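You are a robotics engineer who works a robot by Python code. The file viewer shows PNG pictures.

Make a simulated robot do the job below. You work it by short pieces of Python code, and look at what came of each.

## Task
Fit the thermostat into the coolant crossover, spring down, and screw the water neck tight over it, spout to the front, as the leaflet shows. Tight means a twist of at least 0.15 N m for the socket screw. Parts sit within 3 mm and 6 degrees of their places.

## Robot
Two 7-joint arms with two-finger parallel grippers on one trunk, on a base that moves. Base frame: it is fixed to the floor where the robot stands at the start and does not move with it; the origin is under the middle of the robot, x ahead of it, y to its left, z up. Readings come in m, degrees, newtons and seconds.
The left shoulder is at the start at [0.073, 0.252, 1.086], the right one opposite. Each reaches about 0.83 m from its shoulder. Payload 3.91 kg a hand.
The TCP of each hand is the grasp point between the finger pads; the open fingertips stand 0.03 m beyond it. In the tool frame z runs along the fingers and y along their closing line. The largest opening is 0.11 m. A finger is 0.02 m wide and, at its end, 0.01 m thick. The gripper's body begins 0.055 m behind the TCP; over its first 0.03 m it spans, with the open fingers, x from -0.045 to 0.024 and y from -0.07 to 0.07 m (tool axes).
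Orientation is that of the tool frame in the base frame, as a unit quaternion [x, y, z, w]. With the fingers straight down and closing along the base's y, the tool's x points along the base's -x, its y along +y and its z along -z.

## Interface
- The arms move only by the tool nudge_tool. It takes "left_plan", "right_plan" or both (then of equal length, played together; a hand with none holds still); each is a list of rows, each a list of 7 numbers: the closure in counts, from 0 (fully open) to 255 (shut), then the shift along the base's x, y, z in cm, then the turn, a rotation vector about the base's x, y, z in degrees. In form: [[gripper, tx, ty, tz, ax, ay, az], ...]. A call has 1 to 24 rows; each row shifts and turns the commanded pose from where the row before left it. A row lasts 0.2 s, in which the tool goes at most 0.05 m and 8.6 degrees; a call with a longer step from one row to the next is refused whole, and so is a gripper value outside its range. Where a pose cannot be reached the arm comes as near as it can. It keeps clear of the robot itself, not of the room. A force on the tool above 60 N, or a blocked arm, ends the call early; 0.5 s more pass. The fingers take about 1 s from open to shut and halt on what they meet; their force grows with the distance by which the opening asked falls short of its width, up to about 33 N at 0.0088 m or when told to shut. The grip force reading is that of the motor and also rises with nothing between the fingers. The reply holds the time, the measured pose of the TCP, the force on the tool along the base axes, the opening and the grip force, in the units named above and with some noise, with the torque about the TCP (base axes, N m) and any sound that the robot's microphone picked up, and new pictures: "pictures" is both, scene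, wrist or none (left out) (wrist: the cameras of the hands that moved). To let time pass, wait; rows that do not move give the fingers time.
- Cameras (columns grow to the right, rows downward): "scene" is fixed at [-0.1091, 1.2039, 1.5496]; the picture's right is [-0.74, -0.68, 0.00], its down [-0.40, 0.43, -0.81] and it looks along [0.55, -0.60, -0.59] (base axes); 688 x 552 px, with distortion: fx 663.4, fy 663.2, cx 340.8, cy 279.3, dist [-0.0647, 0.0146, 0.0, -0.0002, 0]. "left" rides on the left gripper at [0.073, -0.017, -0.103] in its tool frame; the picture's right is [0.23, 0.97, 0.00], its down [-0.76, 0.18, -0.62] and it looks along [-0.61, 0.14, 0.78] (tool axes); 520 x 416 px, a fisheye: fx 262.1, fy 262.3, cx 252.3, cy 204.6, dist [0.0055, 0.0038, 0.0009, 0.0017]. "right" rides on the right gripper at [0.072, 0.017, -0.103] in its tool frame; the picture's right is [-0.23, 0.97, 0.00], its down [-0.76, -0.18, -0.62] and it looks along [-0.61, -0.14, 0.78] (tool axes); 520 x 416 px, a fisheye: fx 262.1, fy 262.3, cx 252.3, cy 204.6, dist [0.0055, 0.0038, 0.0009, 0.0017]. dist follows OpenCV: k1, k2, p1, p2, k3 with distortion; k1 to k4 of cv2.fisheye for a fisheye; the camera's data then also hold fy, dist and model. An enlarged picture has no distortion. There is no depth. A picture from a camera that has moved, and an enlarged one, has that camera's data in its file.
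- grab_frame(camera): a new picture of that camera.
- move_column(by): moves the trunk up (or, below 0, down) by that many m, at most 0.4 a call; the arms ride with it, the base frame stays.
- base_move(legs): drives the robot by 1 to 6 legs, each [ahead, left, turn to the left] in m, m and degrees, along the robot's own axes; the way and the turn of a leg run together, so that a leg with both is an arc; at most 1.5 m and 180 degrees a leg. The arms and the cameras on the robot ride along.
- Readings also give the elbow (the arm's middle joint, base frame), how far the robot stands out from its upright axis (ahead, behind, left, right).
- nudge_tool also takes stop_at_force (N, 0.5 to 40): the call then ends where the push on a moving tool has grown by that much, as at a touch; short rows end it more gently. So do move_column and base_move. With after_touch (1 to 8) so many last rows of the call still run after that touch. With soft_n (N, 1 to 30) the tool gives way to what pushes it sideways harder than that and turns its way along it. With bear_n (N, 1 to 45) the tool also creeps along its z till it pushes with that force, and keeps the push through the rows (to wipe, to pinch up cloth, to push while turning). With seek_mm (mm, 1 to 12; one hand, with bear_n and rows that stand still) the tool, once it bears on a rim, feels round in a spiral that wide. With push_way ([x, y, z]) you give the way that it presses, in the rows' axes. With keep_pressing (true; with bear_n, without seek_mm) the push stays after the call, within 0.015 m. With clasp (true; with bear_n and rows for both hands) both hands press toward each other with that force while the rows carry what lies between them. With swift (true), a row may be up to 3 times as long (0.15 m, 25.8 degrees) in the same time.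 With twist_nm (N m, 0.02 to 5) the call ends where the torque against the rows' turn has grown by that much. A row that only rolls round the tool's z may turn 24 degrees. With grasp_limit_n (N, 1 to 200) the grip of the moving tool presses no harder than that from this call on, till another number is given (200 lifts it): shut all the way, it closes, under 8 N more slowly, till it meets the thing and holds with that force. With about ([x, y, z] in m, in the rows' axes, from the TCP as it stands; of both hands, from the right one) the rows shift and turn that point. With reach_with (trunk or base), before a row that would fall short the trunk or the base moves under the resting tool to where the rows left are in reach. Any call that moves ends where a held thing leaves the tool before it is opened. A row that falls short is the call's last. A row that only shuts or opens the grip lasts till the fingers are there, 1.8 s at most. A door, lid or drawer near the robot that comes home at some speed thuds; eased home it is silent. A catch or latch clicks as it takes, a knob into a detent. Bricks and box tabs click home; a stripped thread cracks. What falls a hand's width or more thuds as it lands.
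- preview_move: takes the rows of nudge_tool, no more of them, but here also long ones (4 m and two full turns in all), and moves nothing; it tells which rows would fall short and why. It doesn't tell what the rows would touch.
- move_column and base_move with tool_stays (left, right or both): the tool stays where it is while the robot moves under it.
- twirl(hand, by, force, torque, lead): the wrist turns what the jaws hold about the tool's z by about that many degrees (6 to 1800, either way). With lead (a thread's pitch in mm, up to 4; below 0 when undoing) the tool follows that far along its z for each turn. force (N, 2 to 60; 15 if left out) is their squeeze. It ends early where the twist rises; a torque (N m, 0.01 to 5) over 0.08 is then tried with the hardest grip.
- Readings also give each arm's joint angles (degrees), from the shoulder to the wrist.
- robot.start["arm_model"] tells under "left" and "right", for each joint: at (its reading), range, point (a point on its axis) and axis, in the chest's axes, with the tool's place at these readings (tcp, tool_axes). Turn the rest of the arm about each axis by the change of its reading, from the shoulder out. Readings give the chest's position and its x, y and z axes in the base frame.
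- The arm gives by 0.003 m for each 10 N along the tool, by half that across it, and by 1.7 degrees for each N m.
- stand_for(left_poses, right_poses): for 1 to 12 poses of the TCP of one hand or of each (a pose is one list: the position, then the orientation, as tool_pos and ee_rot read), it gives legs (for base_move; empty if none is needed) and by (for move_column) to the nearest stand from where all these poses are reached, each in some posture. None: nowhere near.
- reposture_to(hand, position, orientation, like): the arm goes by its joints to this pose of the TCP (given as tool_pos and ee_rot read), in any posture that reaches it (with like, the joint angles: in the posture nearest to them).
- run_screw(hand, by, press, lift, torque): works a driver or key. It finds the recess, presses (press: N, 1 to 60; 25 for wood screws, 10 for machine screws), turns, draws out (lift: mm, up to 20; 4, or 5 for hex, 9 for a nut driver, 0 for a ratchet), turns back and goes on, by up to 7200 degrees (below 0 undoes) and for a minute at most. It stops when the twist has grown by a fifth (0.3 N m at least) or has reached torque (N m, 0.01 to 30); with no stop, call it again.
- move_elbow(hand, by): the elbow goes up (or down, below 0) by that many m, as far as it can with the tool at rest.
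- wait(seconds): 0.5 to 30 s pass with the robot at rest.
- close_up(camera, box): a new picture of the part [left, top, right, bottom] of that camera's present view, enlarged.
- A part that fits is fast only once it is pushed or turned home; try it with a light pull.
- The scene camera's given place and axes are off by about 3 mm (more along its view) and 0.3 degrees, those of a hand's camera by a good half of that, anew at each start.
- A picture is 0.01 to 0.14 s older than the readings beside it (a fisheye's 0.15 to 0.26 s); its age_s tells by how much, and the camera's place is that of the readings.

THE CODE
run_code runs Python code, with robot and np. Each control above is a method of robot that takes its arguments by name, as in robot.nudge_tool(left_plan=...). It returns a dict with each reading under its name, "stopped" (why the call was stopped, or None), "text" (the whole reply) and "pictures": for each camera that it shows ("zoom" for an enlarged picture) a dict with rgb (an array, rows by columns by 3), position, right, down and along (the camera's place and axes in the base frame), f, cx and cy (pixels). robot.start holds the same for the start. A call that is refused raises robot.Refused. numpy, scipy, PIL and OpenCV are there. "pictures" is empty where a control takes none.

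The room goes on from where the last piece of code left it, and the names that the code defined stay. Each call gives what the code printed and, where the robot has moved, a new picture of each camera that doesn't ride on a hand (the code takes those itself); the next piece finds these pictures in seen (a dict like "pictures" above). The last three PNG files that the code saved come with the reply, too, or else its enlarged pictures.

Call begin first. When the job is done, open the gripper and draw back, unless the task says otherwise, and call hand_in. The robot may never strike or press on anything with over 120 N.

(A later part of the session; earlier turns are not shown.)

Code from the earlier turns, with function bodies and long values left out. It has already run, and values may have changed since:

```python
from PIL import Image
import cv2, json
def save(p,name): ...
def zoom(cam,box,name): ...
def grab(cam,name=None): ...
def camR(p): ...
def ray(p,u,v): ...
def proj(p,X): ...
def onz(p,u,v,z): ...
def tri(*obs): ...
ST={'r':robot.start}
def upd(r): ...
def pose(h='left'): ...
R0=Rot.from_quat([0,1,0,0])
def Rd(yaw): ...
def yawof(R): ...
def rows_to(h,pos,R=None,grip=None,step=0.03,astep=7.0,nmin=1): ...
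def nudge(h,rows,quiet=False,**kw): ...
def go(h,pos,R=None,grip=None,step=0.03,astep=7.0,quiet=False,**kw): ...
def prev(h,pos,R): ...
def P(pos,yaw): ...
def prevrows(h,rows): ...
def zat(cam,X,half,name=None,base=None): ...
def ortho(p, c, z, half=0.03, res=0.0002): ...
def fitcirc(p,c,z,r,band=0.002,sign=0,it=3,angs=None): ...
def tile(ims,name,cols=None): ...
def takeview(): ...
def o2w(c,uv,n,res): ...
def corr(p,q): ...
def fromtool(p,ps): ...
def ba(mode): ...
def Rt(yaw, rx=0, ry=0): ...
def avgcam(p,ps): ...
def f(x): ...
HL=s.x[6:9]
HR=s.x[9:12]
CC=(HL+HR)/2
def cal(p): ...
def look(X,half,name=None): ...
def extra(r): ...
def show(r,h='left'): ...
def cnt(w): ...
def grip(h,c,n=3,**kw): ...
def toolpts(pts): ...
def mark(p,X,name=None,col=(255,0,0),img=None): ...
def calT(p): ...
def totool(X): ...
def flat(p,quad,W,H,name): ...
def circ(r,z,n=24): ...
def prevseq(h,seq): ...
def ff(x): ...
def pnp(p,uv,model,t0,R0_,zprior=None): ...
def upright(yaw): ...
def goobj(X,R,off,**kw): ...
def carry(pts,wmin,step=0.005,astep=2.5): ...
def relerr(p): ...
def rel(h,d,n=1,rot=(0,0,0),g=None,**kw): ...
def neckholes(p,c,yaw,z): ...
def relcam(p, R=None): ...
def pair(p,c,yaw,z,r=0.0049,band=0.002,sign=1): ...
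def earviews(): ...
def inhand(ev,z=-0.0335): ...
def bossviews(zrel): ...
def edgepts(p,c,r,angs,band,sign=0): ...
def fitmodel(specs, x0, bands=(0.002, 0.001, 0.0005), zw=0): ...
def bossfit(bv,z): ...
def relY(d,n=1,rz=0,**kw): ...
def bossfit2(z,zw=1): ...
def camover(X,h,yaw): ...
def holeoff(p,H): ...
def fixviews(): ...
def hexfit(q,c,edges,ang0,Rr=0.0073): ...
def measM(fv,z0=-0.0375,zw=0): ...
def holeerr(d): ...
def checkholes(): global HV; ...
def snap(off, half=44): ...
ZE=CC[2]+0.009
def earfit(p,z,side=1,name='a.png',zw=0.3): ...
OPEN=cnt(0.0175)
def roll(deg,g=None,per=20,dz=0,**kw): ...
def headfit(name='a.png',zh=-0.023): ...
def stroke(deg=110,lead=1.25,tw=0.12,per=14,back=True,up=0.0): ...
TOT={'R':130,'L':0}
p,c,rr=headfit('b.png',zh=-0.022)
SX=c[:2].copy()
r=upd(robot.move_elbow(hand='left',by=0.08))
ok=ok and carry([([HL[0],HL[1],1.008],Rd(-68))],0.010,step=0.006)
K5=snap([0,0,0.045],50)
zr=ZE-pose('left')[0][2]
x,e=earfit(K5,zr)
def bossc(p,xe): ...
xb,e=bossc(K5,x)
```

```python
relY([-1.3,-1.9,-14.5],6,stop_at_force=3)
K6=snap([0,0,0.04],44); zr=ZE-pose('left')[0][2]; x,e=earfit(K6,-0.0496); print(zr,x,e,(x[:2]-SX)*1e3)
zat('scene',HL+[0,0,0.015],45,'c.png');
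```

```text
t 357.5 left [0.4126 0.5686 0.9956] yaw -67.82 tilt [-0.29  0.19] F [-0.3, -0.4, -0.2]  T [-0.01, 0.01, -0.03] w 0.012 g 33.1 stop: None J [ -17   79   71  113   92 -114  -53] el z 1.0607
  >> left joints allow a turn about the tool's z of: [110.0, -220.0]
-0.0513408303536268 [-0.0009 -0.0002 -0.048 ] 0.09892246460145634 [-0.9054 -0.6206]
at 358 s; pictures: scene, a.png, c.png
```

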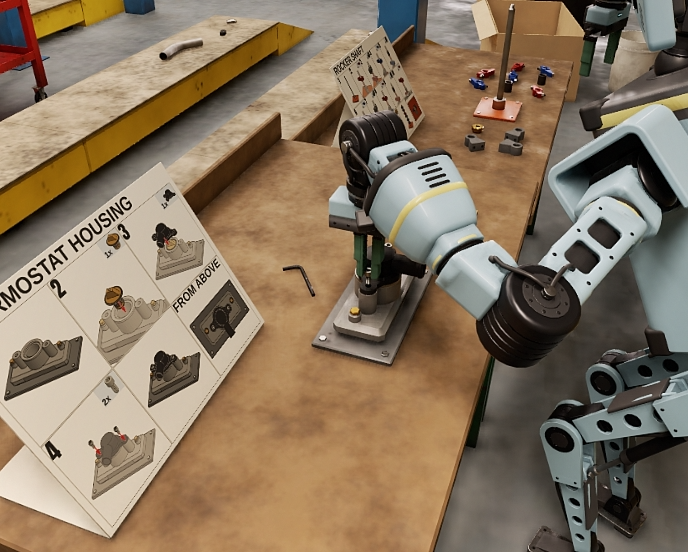

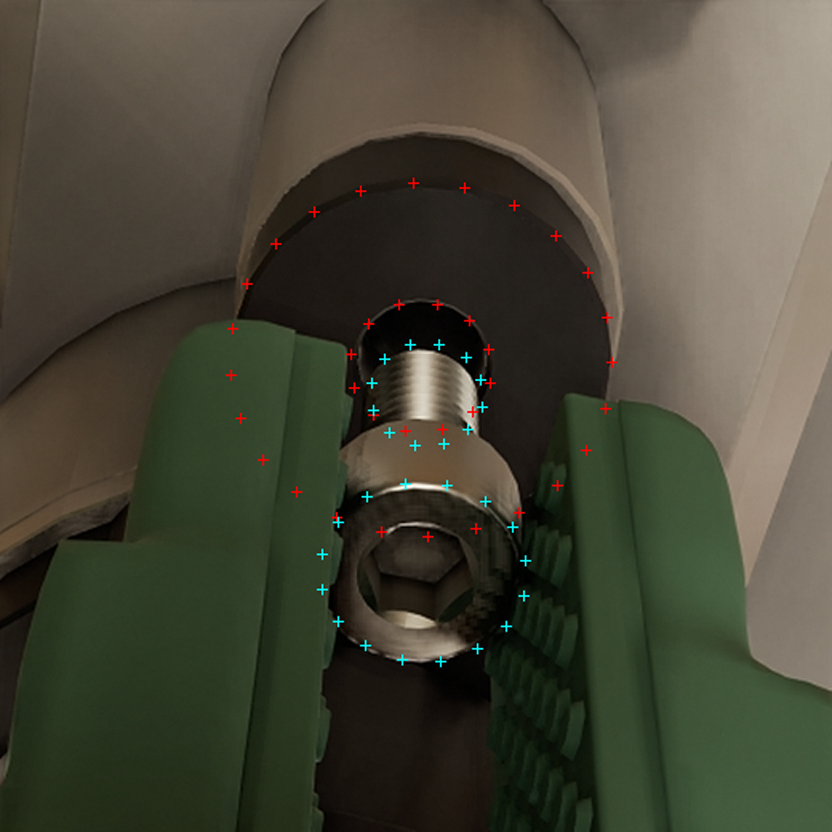

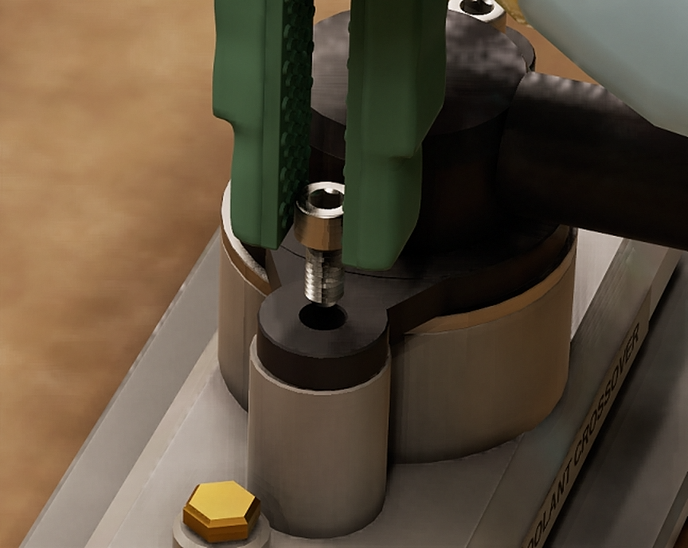

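```python
r=relY([0,0,-19],19,stop_at_force=3)
K7=snap([0,0,0.035],44); show(ST['r']); zr=ZE-pose('left')[0][2]; x,e=earfit(K7,zr,zw=1); print(zr,x,e,(x[:2]-SX)*1e3)
zat('scene',HL+[0,0,0.015],45,'c.png');
```

```text
t 361.9 left [0.4135 0.5688 0.981 ] yaw -67.98 tilt [-0.19  0.13] F [0.3, -0.1, 0.4]  T [0.04, -0.04, 0.0] w 0.0116 g 33.0 stop: stopped in row 16 (left hand): the force on the tool changed by as much as was asked; the commanded pose now lies on the row's line, as far along as the tool got J [ -18   78   69  114   91 -112  -54] el z 1.0594
  >> left joints allow a turn about the tool's z of: [110.0, -220.0] | stopped in row 16 (left hand): the force on the tool changed by as much as was asked; the commanded pose now lies on the row's line, as far along as the tool got
t 362.6 left [0.4135 0.5688 0.981 ] yaw -67.98 tilt [-0.19  0.13] F [0.6, 0.5, 0.1] [0.61, -0.47, 0.22] T [0.03, -0.01, 0.02] w 0.0116 g 32.4 stop: None J [ -18   78   69  114   91 -112  -54] el z 1.0594
-0.03664083035362675 [-0.0012 -0.0006 -0.0319] 0.09174292168757116 [-1.1972 -0.9875]
at 363 s; pictures: scene, a.png, c.png
```

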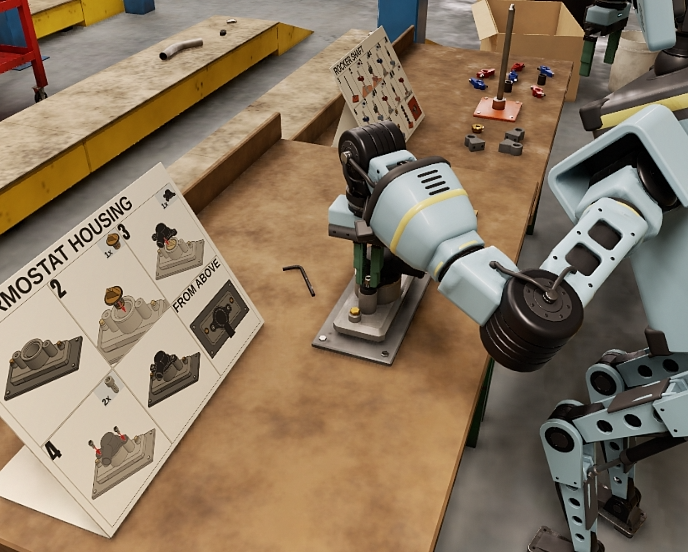

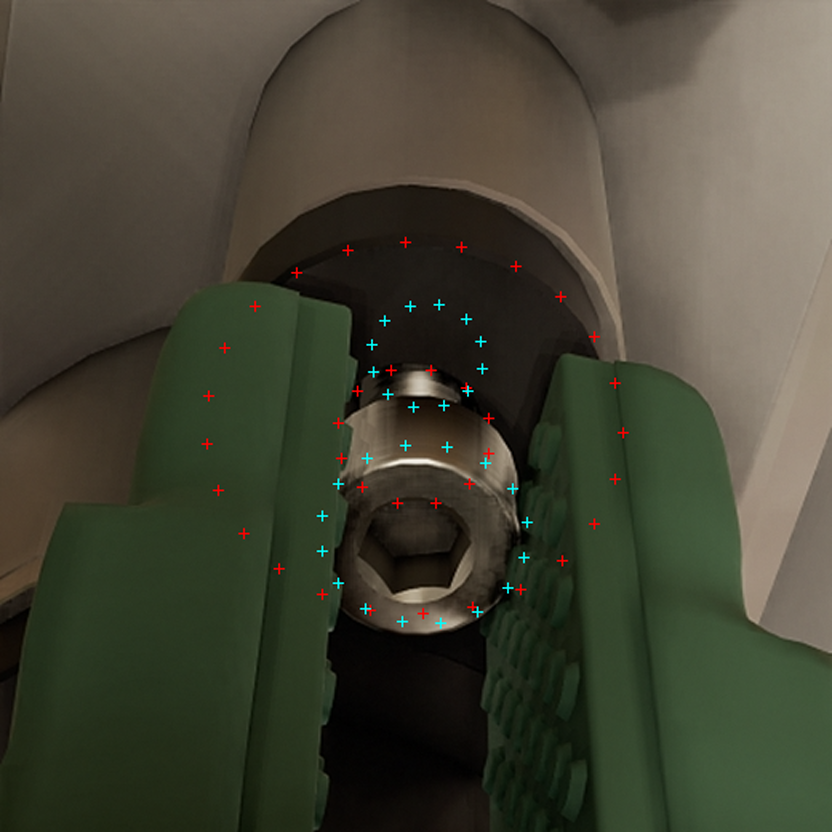

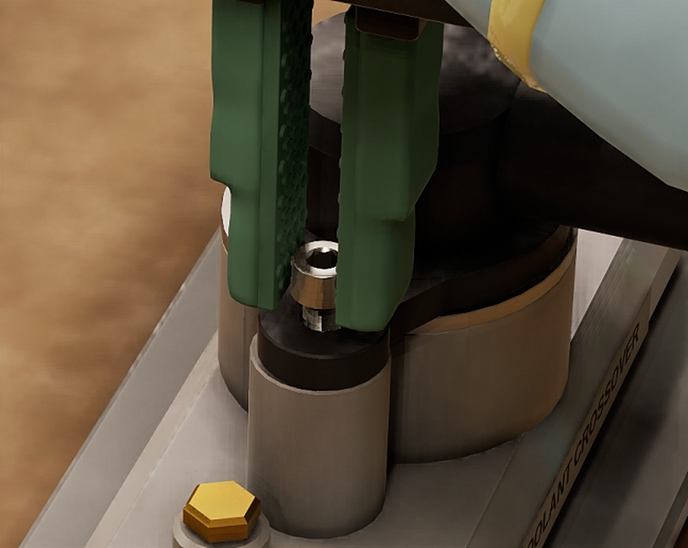

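```python
r=nudge('left',[[255,0,0,0,0,0,-7.5]]*14,bear_n=3,twist_nm=0.15)
r=upd(robot.wait(seconds=0.5)); show(r)
r=rel('left',[0,0,3],6,stop_at_force=8)
K9=snap([0,0,0.035],44); save(K9,'a.png'); show(ST['r']); zat('scene',HL+[0,0,0.015],45,'c.png');
```

```text
t 365.8 left [0.4164 0.5678 0.9804] yaw -172.66 tilt [0.34 0.02] F [6.6, -4.0, 2.1]  T [-0.14, -0.16, -0.03] w 0.0115 g 33.2 stop: None J [ -13   78   65  114   90 -112 -159] el z 1.0518
  >> left joints allow a turn about the tool's z of: [10.0, -330.0]
t 366.3 left [0.4163 0.5677 0.9804] yaw -173.00 tilt [0.45 0.14] F [7.8, -3.8, 1.5] [6.92, -3.96, 1.53] T [-0.14, -0.19, 0.03] w 0.0115 g 33.4 stop: None J [ -13   78   65  114   90 -112 -159] el z 1.0518
t 368.4 left [0.4164 0.5678 0.9804] yaw -173.12 tilt [0.23 0.01] F [5.5, -2.2, 0.3]  T [-0.02, -0.16, 0.0] w 0.0115 g 32.8 stop: stopped in row 6 (left hand): the force on the tool changed by as much as was asked; the commanded pose now lies on the row's line, as far along as the tool got J [ -13   78   65  114   90 -112 -159] el z 1.0518
  >> left joints allow a turn about the tool's z of: [10.0, -330.0] | stopped in row 6 (left hand): the force on the tool changed by as much as was asked; the commanded pose now lies on the row's line, as far along as the tool got
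t 369.1 left [0.4162 0.5678 0.9804] yaw -173.12 tilt [0.69 0.04] F [6.5, -3.3, -1.1] [6.32, -3.09, -0.2] T [-0.15, -0.16, -0.01] w 0.0115 g 33.2 stop: None J [ -13   78   65  114   90 -112 -159] el z 1.0514
at 369 s; pictures: scene, a.png, c.png
```

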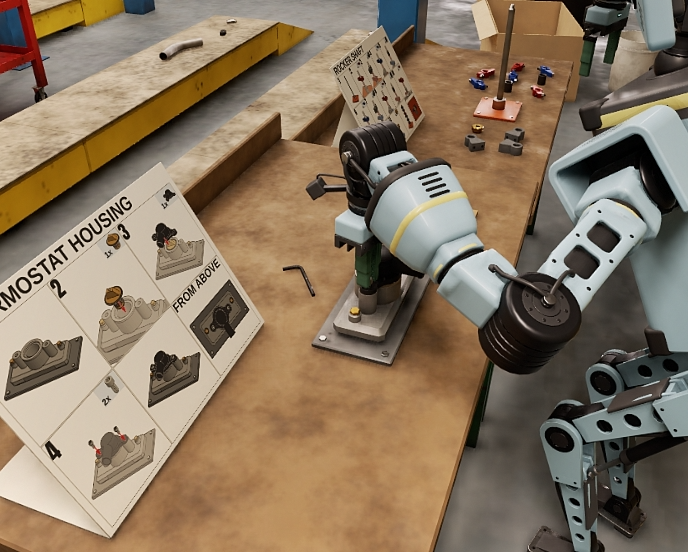

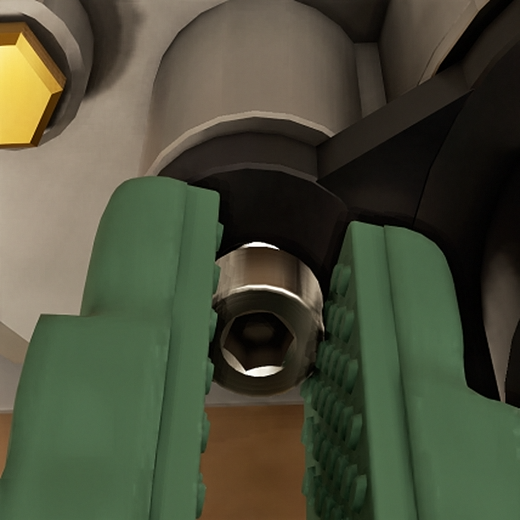

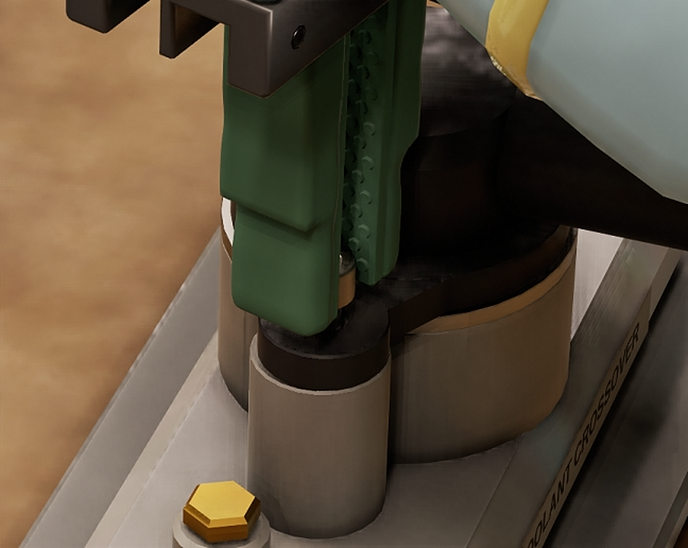

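```python
TOT['L']=105
nudge('left',[[OPEN,0,0,0,0,0,0]]*2)
roll(105,per=20)
p,c,rr=headfit(zh=-0.022); print(c,rr); show(ST['r'])
print(earfit(p,-0.036,name='b.png',zw=2)); zat('scene',HL+[0,0,0.015],45,'c.png');
```

```text
t 370.8 left [0.4164 0.5677 0.9803] yaw -173.46 tilt [ 0.69 -0.08] F [-0.1, 0.3, 0.4] [-0.15, 0.31, 0.01] T [-0.01, 0.0, 0.03] w 0.0175 g 0.1 stop: None J [ -13   78   65  114   90 -112 -159] el z 1.0525
  >> left joints allow a turn about the tool's z of: [10.0, -330.0]
t 372.4 left [0.4126 0.5694 0.9814] yaw -67.83 tilt [0.03 0.25] F [1.0, 0.9, 0.7]  T [0.03, -0.01, -0.01] w 0.0175 g 0.1 stop: None J [ -12   78   64  114   90 -113  -54] el z 1.05
  >> left joints allow a turn about the tool's z of: [110.0, -220.0]
[ 0.0001  0.0004 -0.022 ] 0.006388501690378569
t 373.1 left [0.4127 0.5694 0.9816] yaw -68.14 tilt [0.03 0.25] F [0.0, 0.1, 0.1] [0.0, -0.06, 0.08] T [0.01, -0.02, 0.0] w 0.0175 g 0.1 stop: None J [ -12   78   64  114   90 -113  -54] el z 1.05
(array([ 0.0002, -0.0002, -0.036 ]), np.float64(0.07778474219859086))
at 373 s; pictures: scene, a.png, b.png, c.png
```

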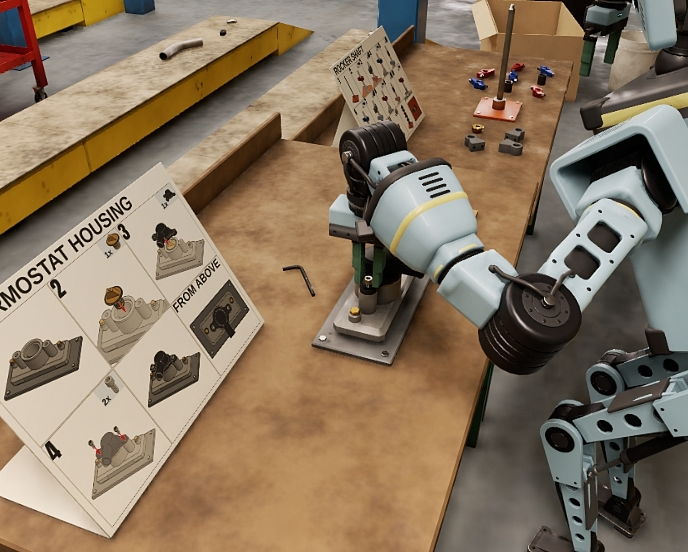

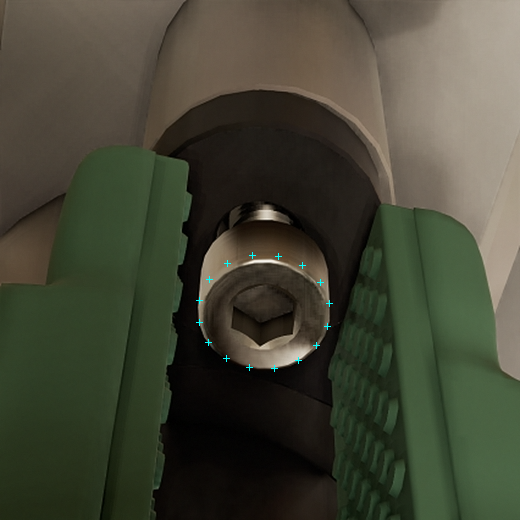

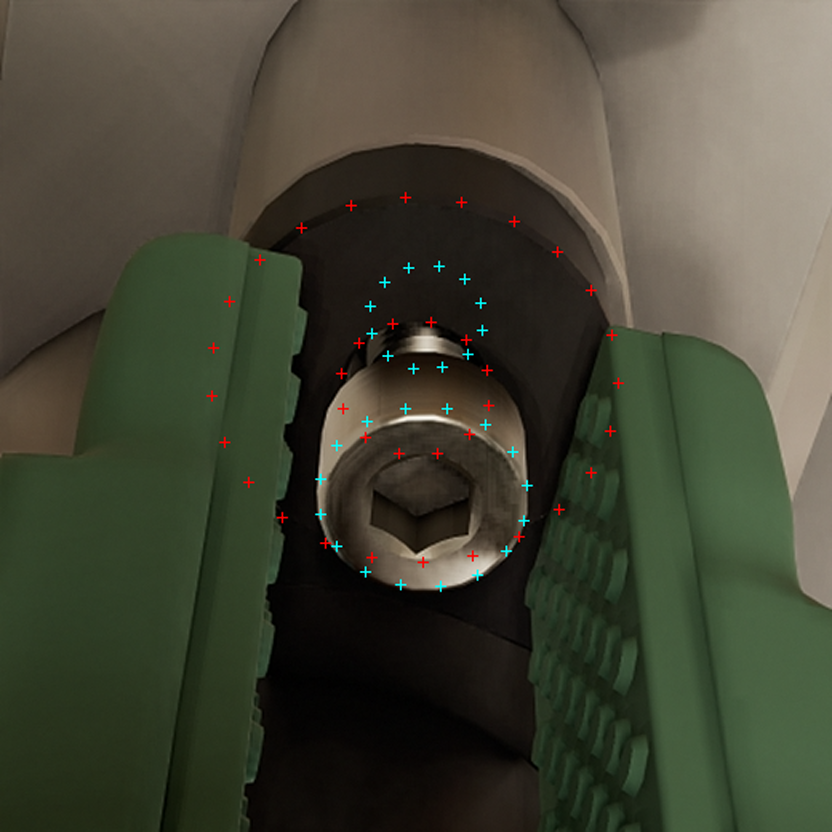

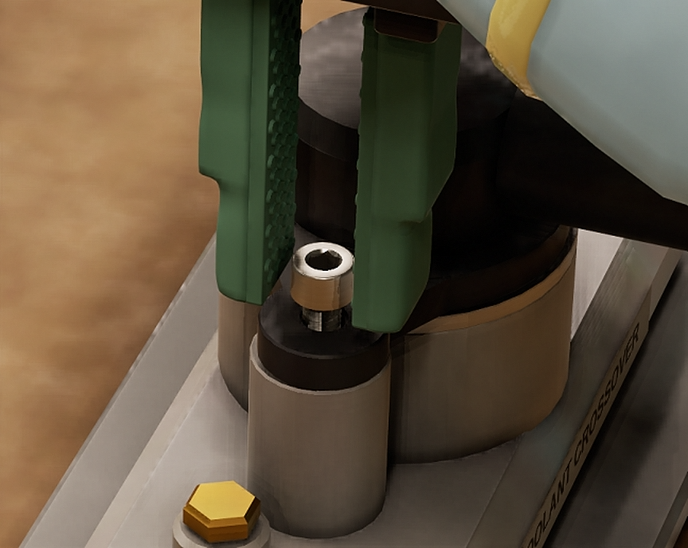

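```python
ZW=0.9768
def run(side,n,deg=110,tw=0.10):
    for i in range(n):
        z=pose('left')[0][2]
        r,d=stroke(deg,lead=1.25,tw=tw,up=float(np.clip((ZW-z)*1e3*0.6,-1.5,1.5))); TOT[side]+=d
        if r['stopped']: break
    return r
rel('left',[0,0,-4],3,stop_at_force=4)
roll(55,quiet=True)
r=run('L',6)
p,c,rr=headfit(zh=-0.021); print(c,rr,TOT); show(ST['r']); zat('scene',HL+[0,0,0.015],45,'c.png');
```

```text
t 374.0 left [0.4135 0.568  0.9771] yaw -68.14 tilt [0.03 0.25] F [-0.9, 0.4, 0.6]  T [0.0, -0.02, -0.02] w 0.0175 g 0.0 stop: None J [ -12   77   63  114   90 -112  -54] el z 1.0495
  >> left joints allow a turn about the tool's z of: [110.0, -220.0]
turned 110 z [0.4145, 0.5677, 0.9757] F [4.1, -2.0, 0.5] T [0.03, -0.01, 0.04] w 0.0118 
turned 110 z [0.4145, 0.568, 0.9768] F [4.6, -1.8, 0.4] T [0.01, -0.03, -0.01] w 0.0119 
turned 110 z [0.4148, 0.5667, 0.9759] F [4.2, -3.0, 0.3] T [-0.12, -0.07, 0.01] w 0.0121 
turned 110 z [0.4145, 0.5702, 0.9751] F [6.8, -2.5, 0.2] T [-0.01, -0.08, 0.01] w 0.0119 
turned 110 z [0.4158, 0.5689, 0.9762] F [5.7, -0.7, 1.1] T [0.02, -0.05, -0.02] w 0.0117 
turned 110 z [0.4154, 0.5676, 0.9759] F [5.1, -1.3, 1.1] T [-0.03, -0.03, 0.05] w 0.0116 
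[ 0.0006 -0.0018 -0.021 ] 0.006008478654356842 {'R': np.float64(681.2026906003342), 'L': np.float64(765.619491382239)}
t 408.0 left [0.413  0.5699 0.9765] yaw -12.06 tilt [0. 0.] F [0.4, -0.8, 1.0] [0.17, -0.06, -0.49] T [0.02, 0.01, 0.04] w 0.0174 g 0.0 stop: None J [  -9   77   61  114   89 -113    2] el z 1.0438
at 408 s; pictures: scene, a.png, c.png
```

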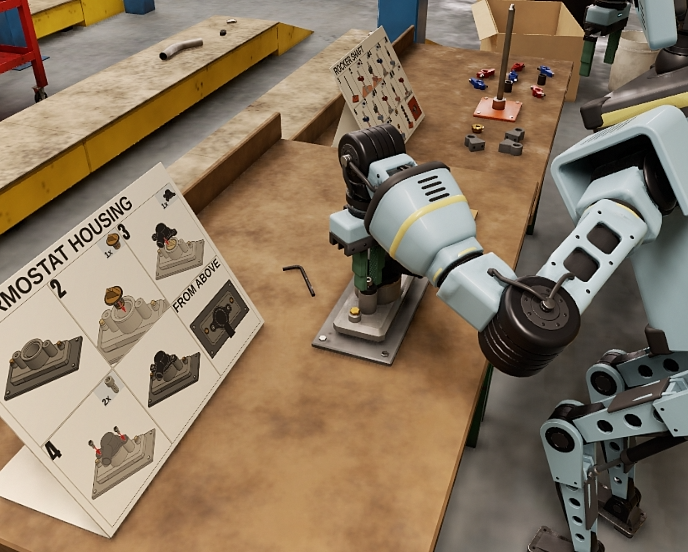

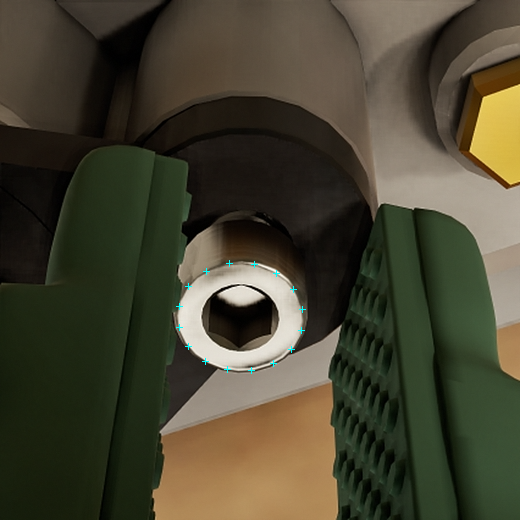

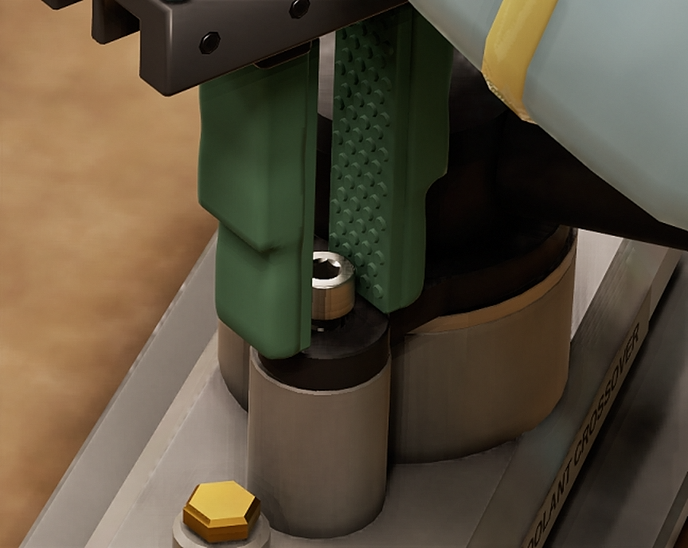

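```python
OPEN=cnt(0.0185)
GAP0={'L':6.3,'R':6.0}
def headz(side):  # expected head top, relative to the TCP
    return ZE+0.008+max(0,GAP0[side]-TOT[side]*1.25/360)/1e3-pose('left')[0][2]
def centre(side,tol=0.7,name=None):
    for k in range(3):
        p,c,rr=headfit(name,zh=headz(side)); d=np.array([c[0]*1e3,c[1]*1e3-0.25,0]); dz=(ZW-pose('left')[0][2])*1e3
        if np.hypot(d[0]*0.7,d[1])<tol and abs(dz)<1.0: break
        relY([d[0]*0.8,d[1]*0.9,dz*0.7],2,quiet=True)
    return d[:2].round(1),round(dz,1)
def run(side,n,deg=110,tw=0.10):
    for i in range(n):
        print(centre(side),end=' ')
        r,d=stroke(deg,lead=1.25,tw=tw); TOT[side]+=d
        if r['stopped']: break
    return r
nudge('left',[[OPEN,0,0,0,0,0,0]],quiet=True)
r=run('L',6)
p,c,rr=headfit(zh=headz('L')); print(c,rr,TOT); show(ST['r']); zat('scene',HL+[0,0,0.015],45,'c.png');
```

```text
(array([0.3, 0.1]), np.float64(-0.3)) turned 110 z [0.4139, 0.5687, 0.9773] F [3.5, 4.2, -0.3] T [0.01, -0.19, 0.0] w 0.0114 
(array([-0.3, -0.2]), np.float64(-0.1)) turned 110 z [0.414, 0.5671, 0.977] F [3.1, 1.6, 0.3] T [0.04, -0.04, 0.0] w 0.0121 
(array([-0.2,  0.4]), np.float64(0.4)) turned 110 z [0.415, 0.5683, 0.9763] F [2.7, 2.4, 0.1] T [0.02, -0.01, 0.01] w 0.012 
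(array([0.2, 0.4]), np.float64(-0.3)) turned 110 z [0.4141, 0.5684, 0.976] F [3.2, 2.4, 0.4] T [0.02, -0.06, -0.02] w 0.0119 
(array([ 0.7, -0.2]), np.float64(-0.5)) turned 110 z [0.4146, 0.5686, 0.9763] F [5.5, 2.5, 0.0] T [0.09, -0.07, 0.01] w 0.0118 
(array([ 0.2, -0.1]), np.float64(-0.8)) turned 110 z [0.413, 0.5673, 0.9768] F [5.7, 0.5, 0.3] T [0.07, -0.16, 0.0] w 0.0114 
[ 0.0004 -0.0003 -0.0235] 0.00607607095395805 {'R': np.float64(681.2026906003342), 'L': np.float64(1425.5276328853988)}
t 446.4 left [0.4135 0.5675 0.9774] yaw -12.52 tilt [-0.2   0.25] F [0.4, -0.3, 0.0] [0.07, -0.53, 0.16] T [0.0, 0.0, 0.03] w 0.0186 g 0.1 stop: None J [  -6   76   58  115   88 -114    2] el z 1.0458
at 446 s; pictures: scene, a.png, c.png
```

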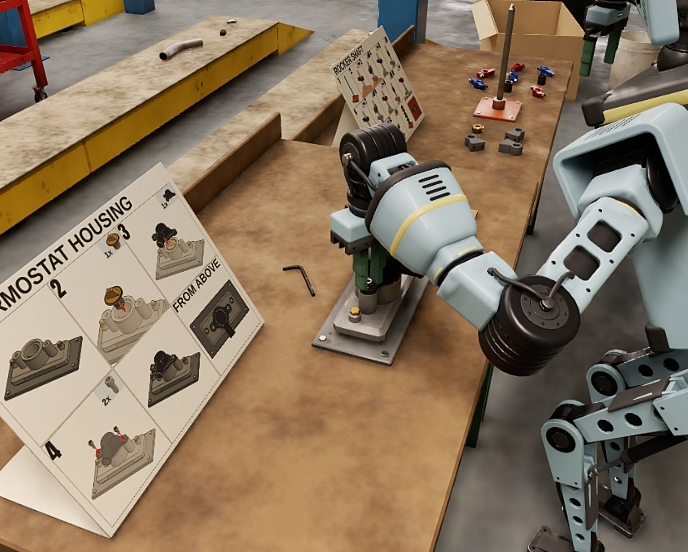

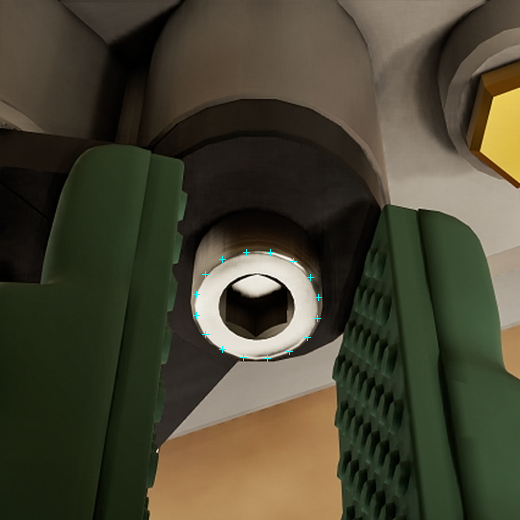

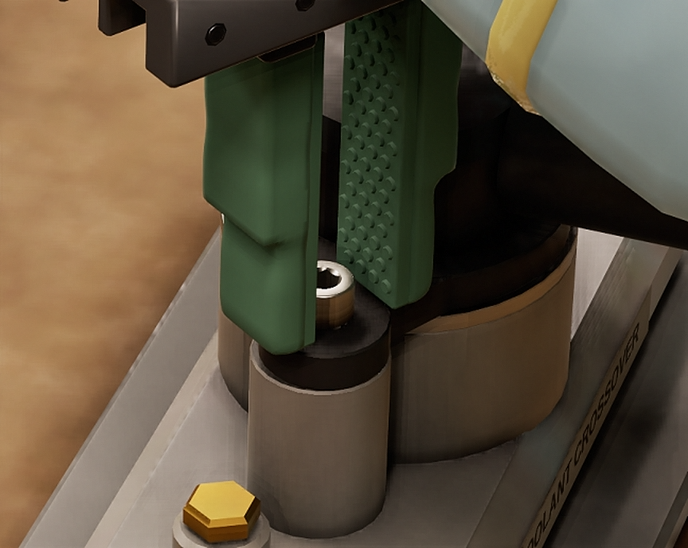

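```python
def run(side,n,deg=110,tw=0.10,per=14):
    for i in range(n):
        print(centre(side),end=' ')
        r,d=stroke(deg,lead=1.25,tw=tw,per=per); TOT[side]+=d
        if r['stopped']: break
    return r
r=run('L',6,per=7)
p=snap([0,0,0.03],44); save(p,'a.png'); print(TOT); show(ST['r']); zat('scene',HL+[0,0,0.015],45,'c.png');
```

```text
(array([ 0.6, -0.5]), np.float64(-0.6)) turned 110 z [0.4152, 0.5682, 0.9767] F [7.4, 1.0, 0.3] T [0.08, -0.09, 0.03] w 0.0119 
(array([ 0.3, -0.5]), np.float64(0.2)) turned 110 z [0.4147, 0.569, 0.9761] F [3.0, 1.8, 0.8] T [0.04, -0.08, 0.01] w 0.0118 
(array([-0.5,  0.4]), np.float64(0.8)) turned 110 z [0.4151, 0.5687, 0.9772] F [2.3, 1.1, 0.7] T [0.09, -0.11, 0.06] w 0.0121 
(array([-0.4,  0.4]), np.float64(0.6)) turned 49 z [0.4133, 0.5683, 0.9778] F [-0.6, 0.5, 0.4] T [-0.01, 0.04, -0.04] w 0.0106 stopped in row 8 (left hand): the torque grew by the amount asked; the commanded pose is now the measured one
{'R': np.float64(681.2026906003342), 'L': np.float64(1805.390261414476)}
t 477.9 left [0.4133 0.5683 0.9778] yaw -61.59 tilt [ 0.04 -0.16] F [0.5, 0.3, 0.2] [-0.24, 0.05, -0.01] T [-0.02, 0.0, 0.02] w 0.0106 g 32.7 stop: None J [  -7   77   59  114   89 -114  -47] el z 1.045
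at 478 s; pictures: scene, a.png, c.png
```

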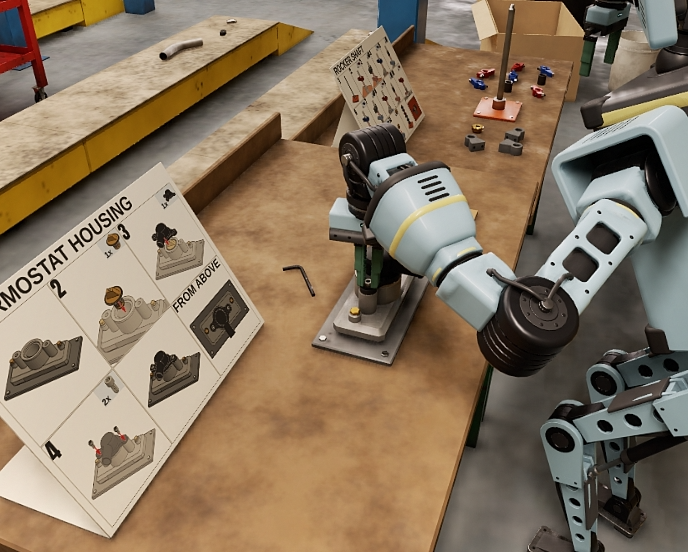

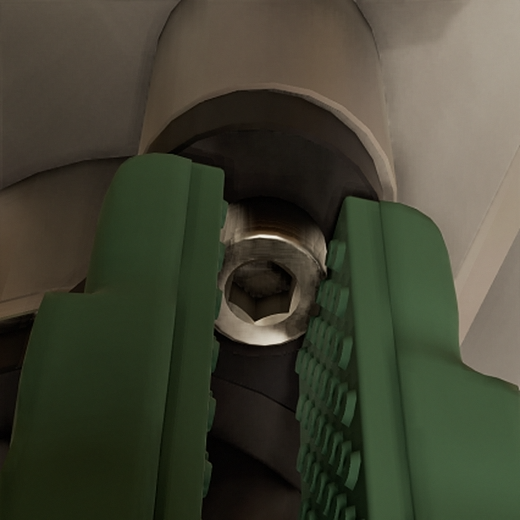

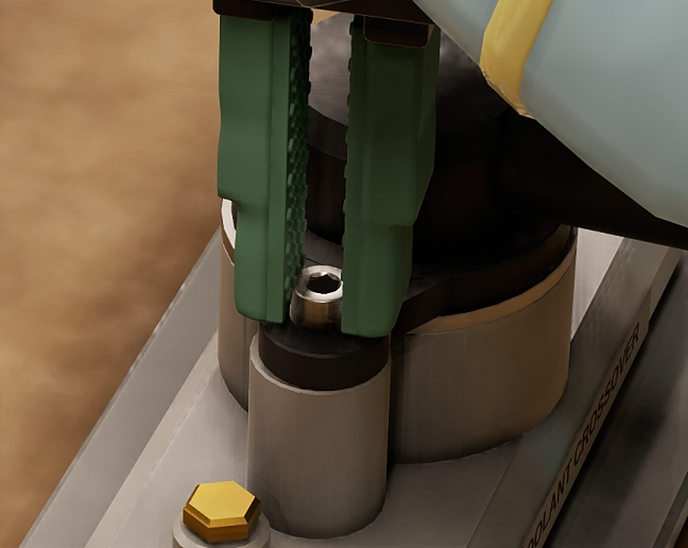

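```python
nudge('left',[[OPEN,0,0,0,0,0,0]]*2,quiet=True)
rel('left',[0,0,40],6)
def goscrew(side):
    H={'L':HL,'R':HR}[side]
    go('left',[H[0],H[1],1.017],Rd(-68),step=0.012,quiet=True)
    go('left',[H[0],H[1],0.995],Rd(-68),step=0.006,stop_at_force=3,quiet=True)
    p=snap([0,0,0.04],44); q=relcam(p,R0); zh=headz(side); c,rr,e=fitcirc(q,[0,0],zh,0.0063,0.003,sign=-1); print(zh,c,rr,e)
    mark(q,circ(rr,zh,16)+[c[0],c[1],0],'b.png',col=(0,255,255))
    return c
c=goscrew('R')
```

```text
t 480.4 left [0.4145 0.5662 1.0164] yaw -61.59 tilt [ 0.04 -0.16] F [0.5, 0.2, -0.6]  T [0.03, -0.01, -0.02] w 0.0188 g 0.0 stop: None J [ -23   81   79  112   95 -115  -46] el z 1.0703
  >> left joints allow a turn about the tool's z of: [120.0, -210.0]
-0.03790611747376682 [ 0.      0.0009 -0.0379] 0.006325841828534981 0.047876408753001184
at 485 s; pictures: scene, b.png
```

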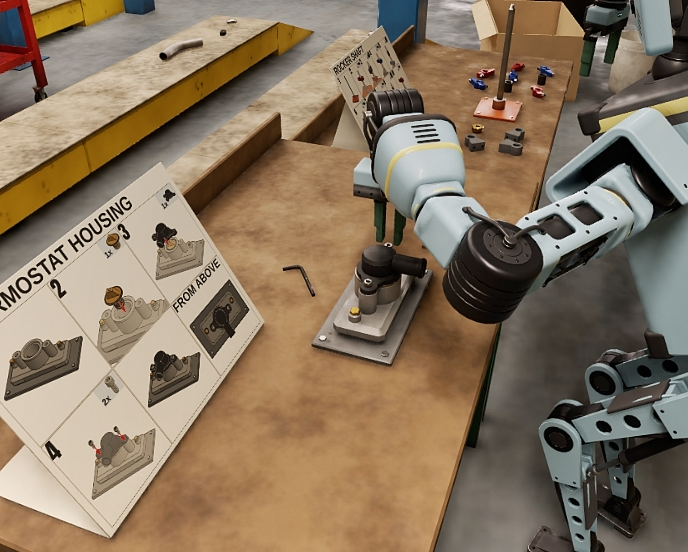

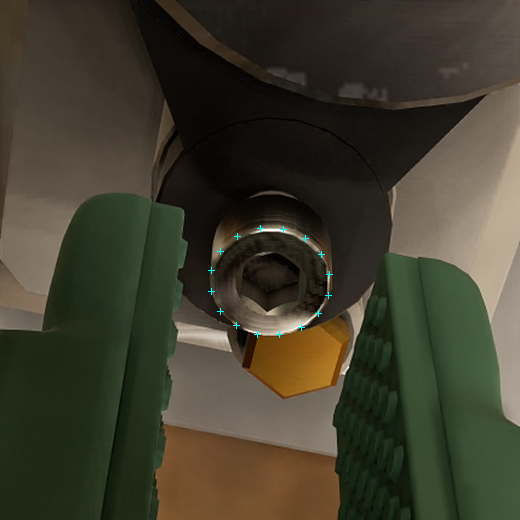

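```python
relY([c[0]*1e3,c[1]*1e3-0.25,(ZW-pose('left')[0][2])*1e3],8,stop_at_force=3)
roll(55,quiet=True)
r=run('R',8,per=14)
if not r['stopped']: r=run('R',5,per=7)
p=snap([0,0,0.03],44); save(p,'a.png'); print(TOT); show(ST['r']); zat('scene',CC+[0,0,0.015],60,'c.png');
```

```text
t 486.7 left [0.4536 0.4716 0.9771] yaw -68.08 tilt [-0.29 -0.22] F [0.6, -0.5, -0.6]  T [-0.03, -0.03, 0.03] w 0.0188 g 0.1 stop: None J [ -25   91   71  121   99 -103  -35] el z 1.0965
  >> left joints allow a turn about the tool's z of: [130.0, -200.0]
(array([-0.7, -0.2]), np.float64(-0.2)) turned 110 z [0.4531, 0.4714, 0.9766] F [1.6, -1.7, -0.4] T [-0.01, -0.01, 0.03] w 0.012 
(array([0.6, 0.6]), np.float64(-0.3)) turned 110 z [0.4535, 0.4728, 0.9769] F [2.4, 2.1, -0.1] T [0.07, -0.01, -0.02] w 0.0121 
(array([-0.3, -0.3]), np.float64(0.9)) turned 110 z [0.4539, 0.4706, 0.9754] F [1.4, 1.3, -0.5] T [0.0, -0.02, 0.0] w 0.0123 
(array([-0.1,  0.3]), np.float64(-0.1)) turned 110 z [0.4544, 0.471, 0.9769] F [2.8, 1.5, 0.3] T [0.05, 0.01, 0.01] w 0.0119 
(array([ 0.7, -0.4]), np.float64(-0.6)) turned 110 z [0.4544, 0.4716, 0.9776] F [6.8, 2.5, 0.3] T [0.13, -0.21, 0.02] w 0.0115 
(array([ 0.4, -0.1]), np.float64(0.1)) turned 110 z [0.4527, 0.4712, 0.9768] F [1.5, 2.5, -0.2] T [0.0, -0.05, 0.02] w 0.0118 
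(array([-0.9,  0.2]), np.float64(0.7)) turned 110 z [0.4534, 0.4711, 0.9762] F [0.1, -0.4, 0.2] T [-0.02, -0.01, 0.01] w 0.0119 
(array([-0.6, -0.5]), np.float64(0.9)) turned 110 z [0.4532, 0.4718, 0.9761] F [4.3, -1.8, 0.6] T [0.03, -0.03, 0.03] w 0.012 
(array([ 0.5, -0.3]), np.float64(0.3)) turned 110 z [0.4543, 0.4723, 0.9752] F [4.6, 1.8, -0.5] T [0.05, -0.09, 0.03] w 0.0121 
(array([ 0.8, -0. ]), np.float64(-0.7)) turned 110 z [0.4544, 0.4712, 0.9762] F [3.2, 0.2, 1.1] T [0.08, -0.12, 0.04] w 0.0106 
(array([0.9, 0.5]), np.float64(-1.1)) turned 16 z [0.4538, 0.4713, 0.9751] F [0.2, 0.4, 0.0] T [-0.05, 0.06, -0.02] w 0.0118 stopped in row 3 (left hand): the torque grew by the amount asked; the commanded pose is now the measured one
{'R': np.float64(1796.5775868847127), 'L': np.float64(1805.390261414476)}
t 562.2 left [0.4539 0.4713 0.9751] yaw -28.96 tilt [ 0.28 -0.31] F [-0.4, 0.5, 1.0] [-0.15, -0.26, 0.26] T [0.01, 0.0, -0.02] w 0.0118 g 32.8 stop: None J [  33   92   12  122   99 -100    4] el z 1.1068
at 562 s; pictures: scene, a.png, c.png
```

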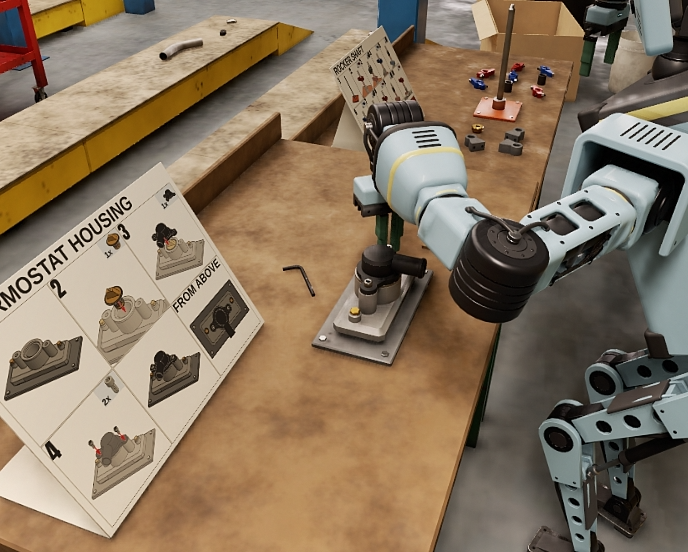

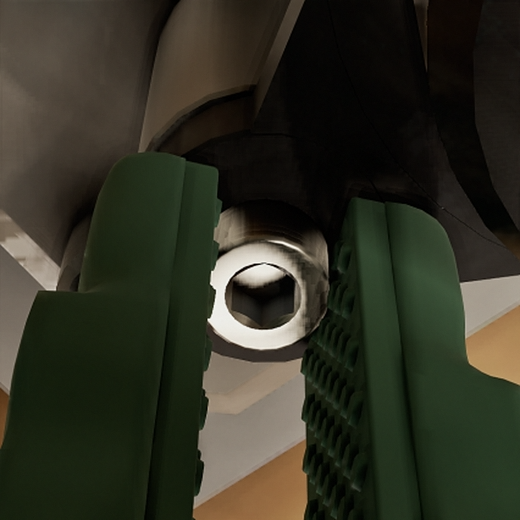

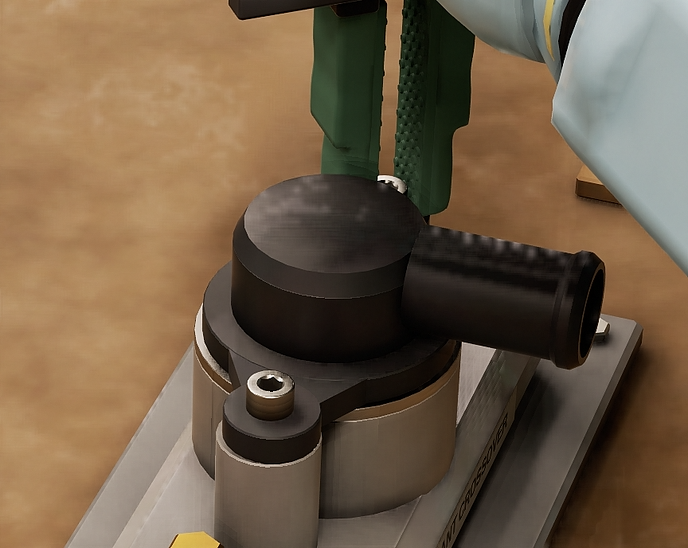

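```python
def meanT(n=6):
    T=[];F=[]
    for i in range(n):
        r=upd(robot.wait(seconds=0.5)); T.append(r['left_torque']); F.append(r['left_mean force'])
    return np.mean(T,0),np.mean(F,0)
T0,F0=meanT(); print(T0,F0)
def tighten(target,steps=10,dd=3):
    ims=[snap([0,0,0.025],44)['rgb'][170:400,150:380]]
    for i in range(steps):
        r=roll(-dd,per=1.5,quiet=True); T,F=meanT(3)
        print(i,'yaw %.1f'%yawof(pose('left')[1]),'T',T.round(3),'F',F.round(1),'w',r['left_width'],r['stopped'] or ''); 
        if 'sound' in r['text'] or 'crack' in r['text']: extra(r)
        ims.append(snap([0,0,0.025],44)['rgb'][170:400,150:380])
        if T[2]>=target or r['stopped']: break
    tile(ims,'a.png',6)
tighten(0.26,8)
```

```text
[-0.      0.0067 -0.015 ] [-0.0483 -0.06   -0.1433]
0 yaw -32.0 T [ 0.01  -0.003  0.03 ] F [-0.  -0.1 -0.1] w 0.0118 
1 yaw -35.2 T [0.043 0.043 0.037] F [-1.6  2.   0.4] w 0.0118 
2 yaw -38.2 T [0.073 0.033 0.043] F [-1.9  2.1  0.4] w 0.012 
3 yaw -41.0 T [-0.02   0.01   0.043] F [ 0.1 -0.1 -0.1] w 0.012 
4 yaw -44.1 T [ 0.01  -0.02   0.043] F [-0.2  0.1  0.1] w 0.012 
5 yaw -46.9 T [0.    0.007 0.053] F [ 0.1  0.  -0.1] w 0.012 
6 yaw -49.9 T [-0.013  0.007  0.067] F [-0.3  0.1 -0.1] w 0.012 
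7 yaw -52.9 T [-0.017 -0.02   0.06 ] F [-0.2 -0.   0.1] w 0.012
at 589 s; pictures: scene, a.png
```

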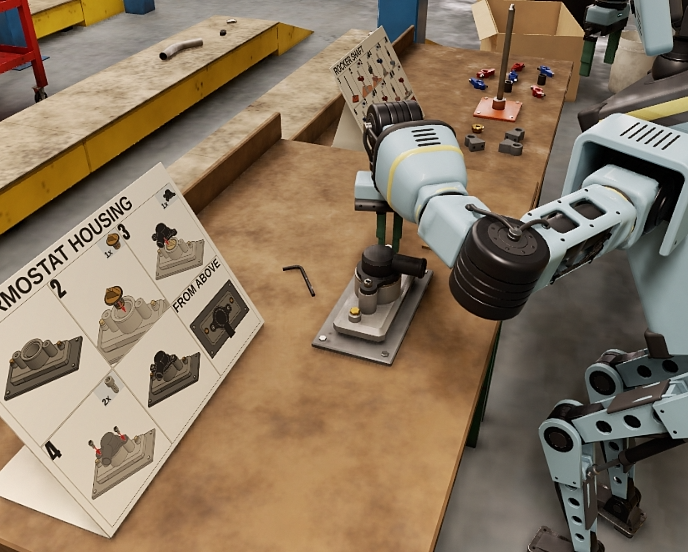

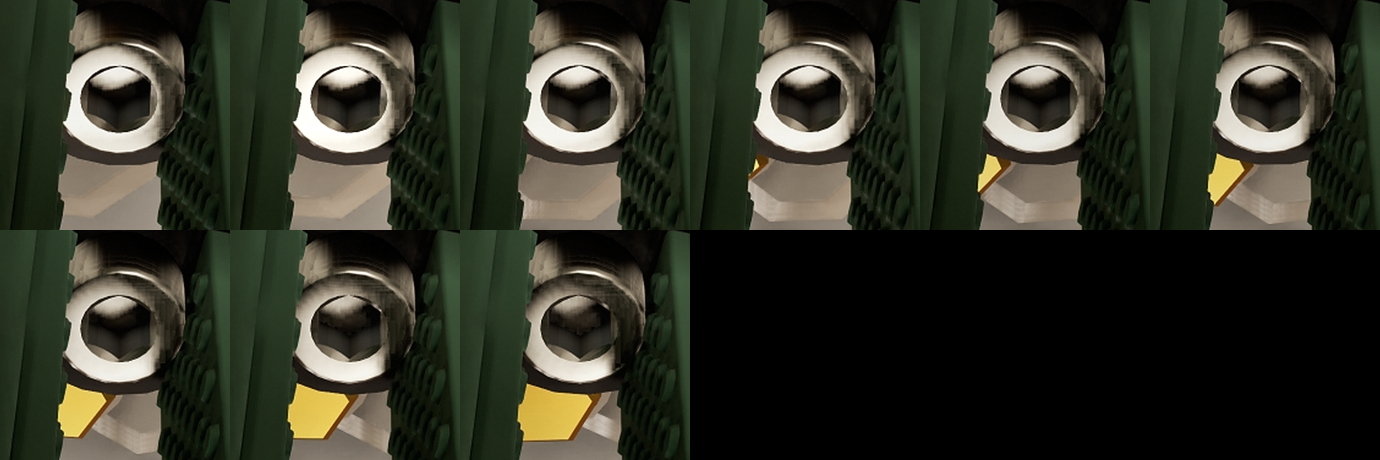

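```python
tighten(0.26,11,6)
```

```text
0 yaw -58.9 T [ 0.017 -0.027  0.047] F [ 2.  2. -0.] w 0.0121 
1 yaw -64.8 T [ 0.053 -0.04   0.057] F [2.2 2.1 0.2] w 0.0121 
2 yaw -70.8 T [ 0.043 -0.04   0.077] F [2.6 2.2 0.2] w 0.0121 
3 yaw -76.9 T [0.   0.02 0.03] F [ 0.7 -0.   0.3] w 0.0122 
4 yaw -82.9 T [-0.01   0.003  0.033] F [ 0.2 -0.1 -0.1] w 0.0122 
5 yaw -88.9 T [-0.01   0.013  0.   ] F [0.  0.1 0.1] w 0.0121 
6 yaw -95.3 T [-0.01  -0.013 -0.003] F [-0.   0.  -0.1] w 0.012 
7 yaw -101.1 T [-0.047  0.06   0.033] F [-2.1 -2.  -0. ] w 0.0116 
8 yaw -107.0 T [0.053 0.05  0.037] F [-0.1  0.2  0.1] w 0.0116 
9 yaw -113.2 T [0.023 0.013 0.06 ] F [-0.1 -0.1  0. ] w 0.0116 
10 yaw -118.9 T [-0.003  0.007  0.017] F [ 0.2 -0.3  0.2] w 0.0116
at 625 s; pictures: scene, a.png
```

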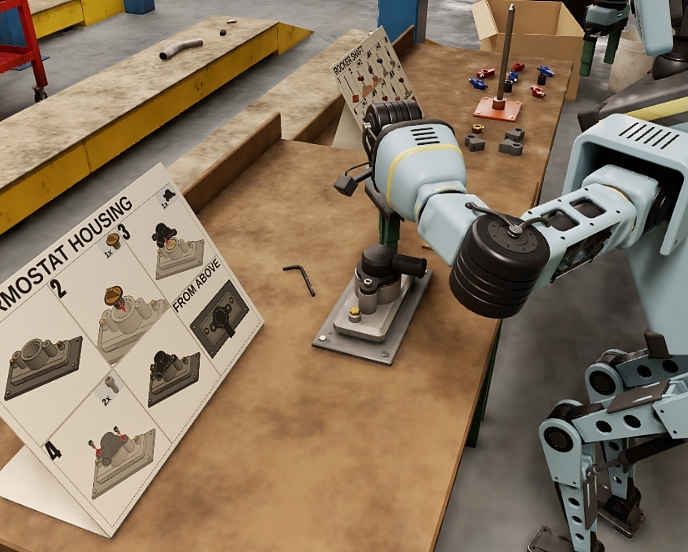

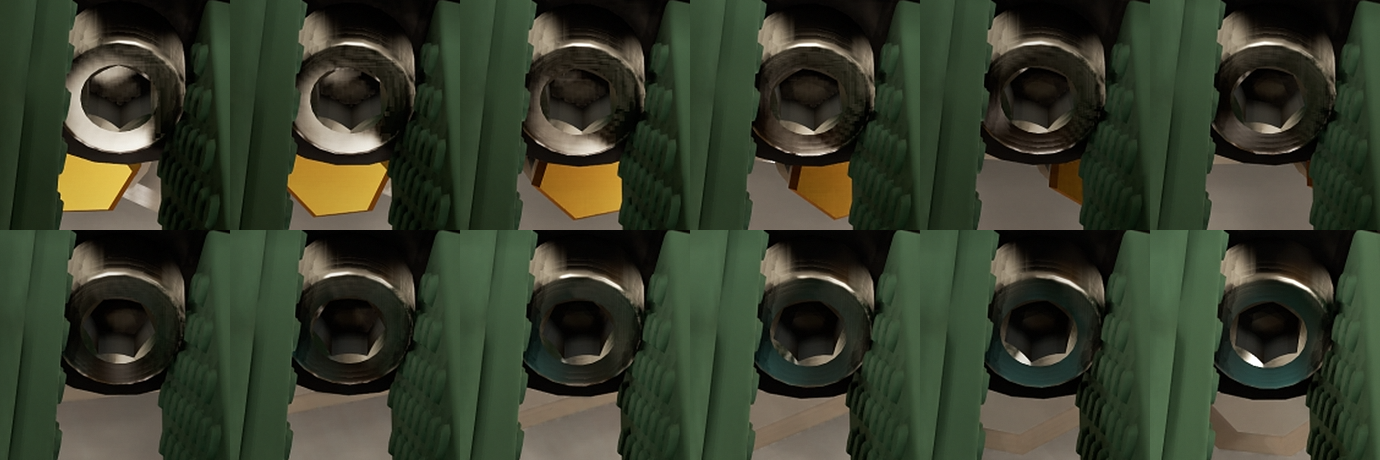

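```python
def regrip(side,yaw=-13):
    nudge('left',[[OPEN,0,0,0,0,0,0]]*2,quiet=True)
    roll((yaw-yawof(pose('left')[1])+180)%360-180,quiet=True); print(centre(side))
    nudge('left',[[255,0,0,0,0,0,0]]*2,quiet=True)
ZW=0.9760
regrip('R')
a=snap([0,0,0.025],44)['rgb'][170:400,150:380]; ims=[a]; show(ST['r'])
for tw in (0.12,0.15,0.18,0.22):
    y0=yawof(pose('left')[1]); r=roll(-25,per=5,twist_nm=tw,quiet=True)
    print(tw,'turned %.1f'%(y0-yawof(pose('left')[1])),r['left_torque'],r['left_contact_force'],r['left_width'],r['stopped'])
    ims.append(snap([0,0,0.025],44)['rgb'][170:400,150:380])
    if not r['stopped']: break
tile(ims,'a.png')
```

```text
(array([-0.5, -0.3]), np.float64(-0.9))
t 629.4 left [0.4529 0.4701 0.9769] yaw -12.86 tilt [ 0.46 -0.05] F [-0.2, -1.4, 0.7] [-0.16, -0.89, -0.23] T [-0.05, 0.02, 0.06] w 0.0119 g 33.5 stop: None J [ 35  93   9 122 100 -99  20] el z 1.1055
0.12 turned 25.2 [0.06, 0.0, 0.05] [1.7, 2.3, 0.6] 0.0118 None
at 632 s; pictures: scene, a.png
```

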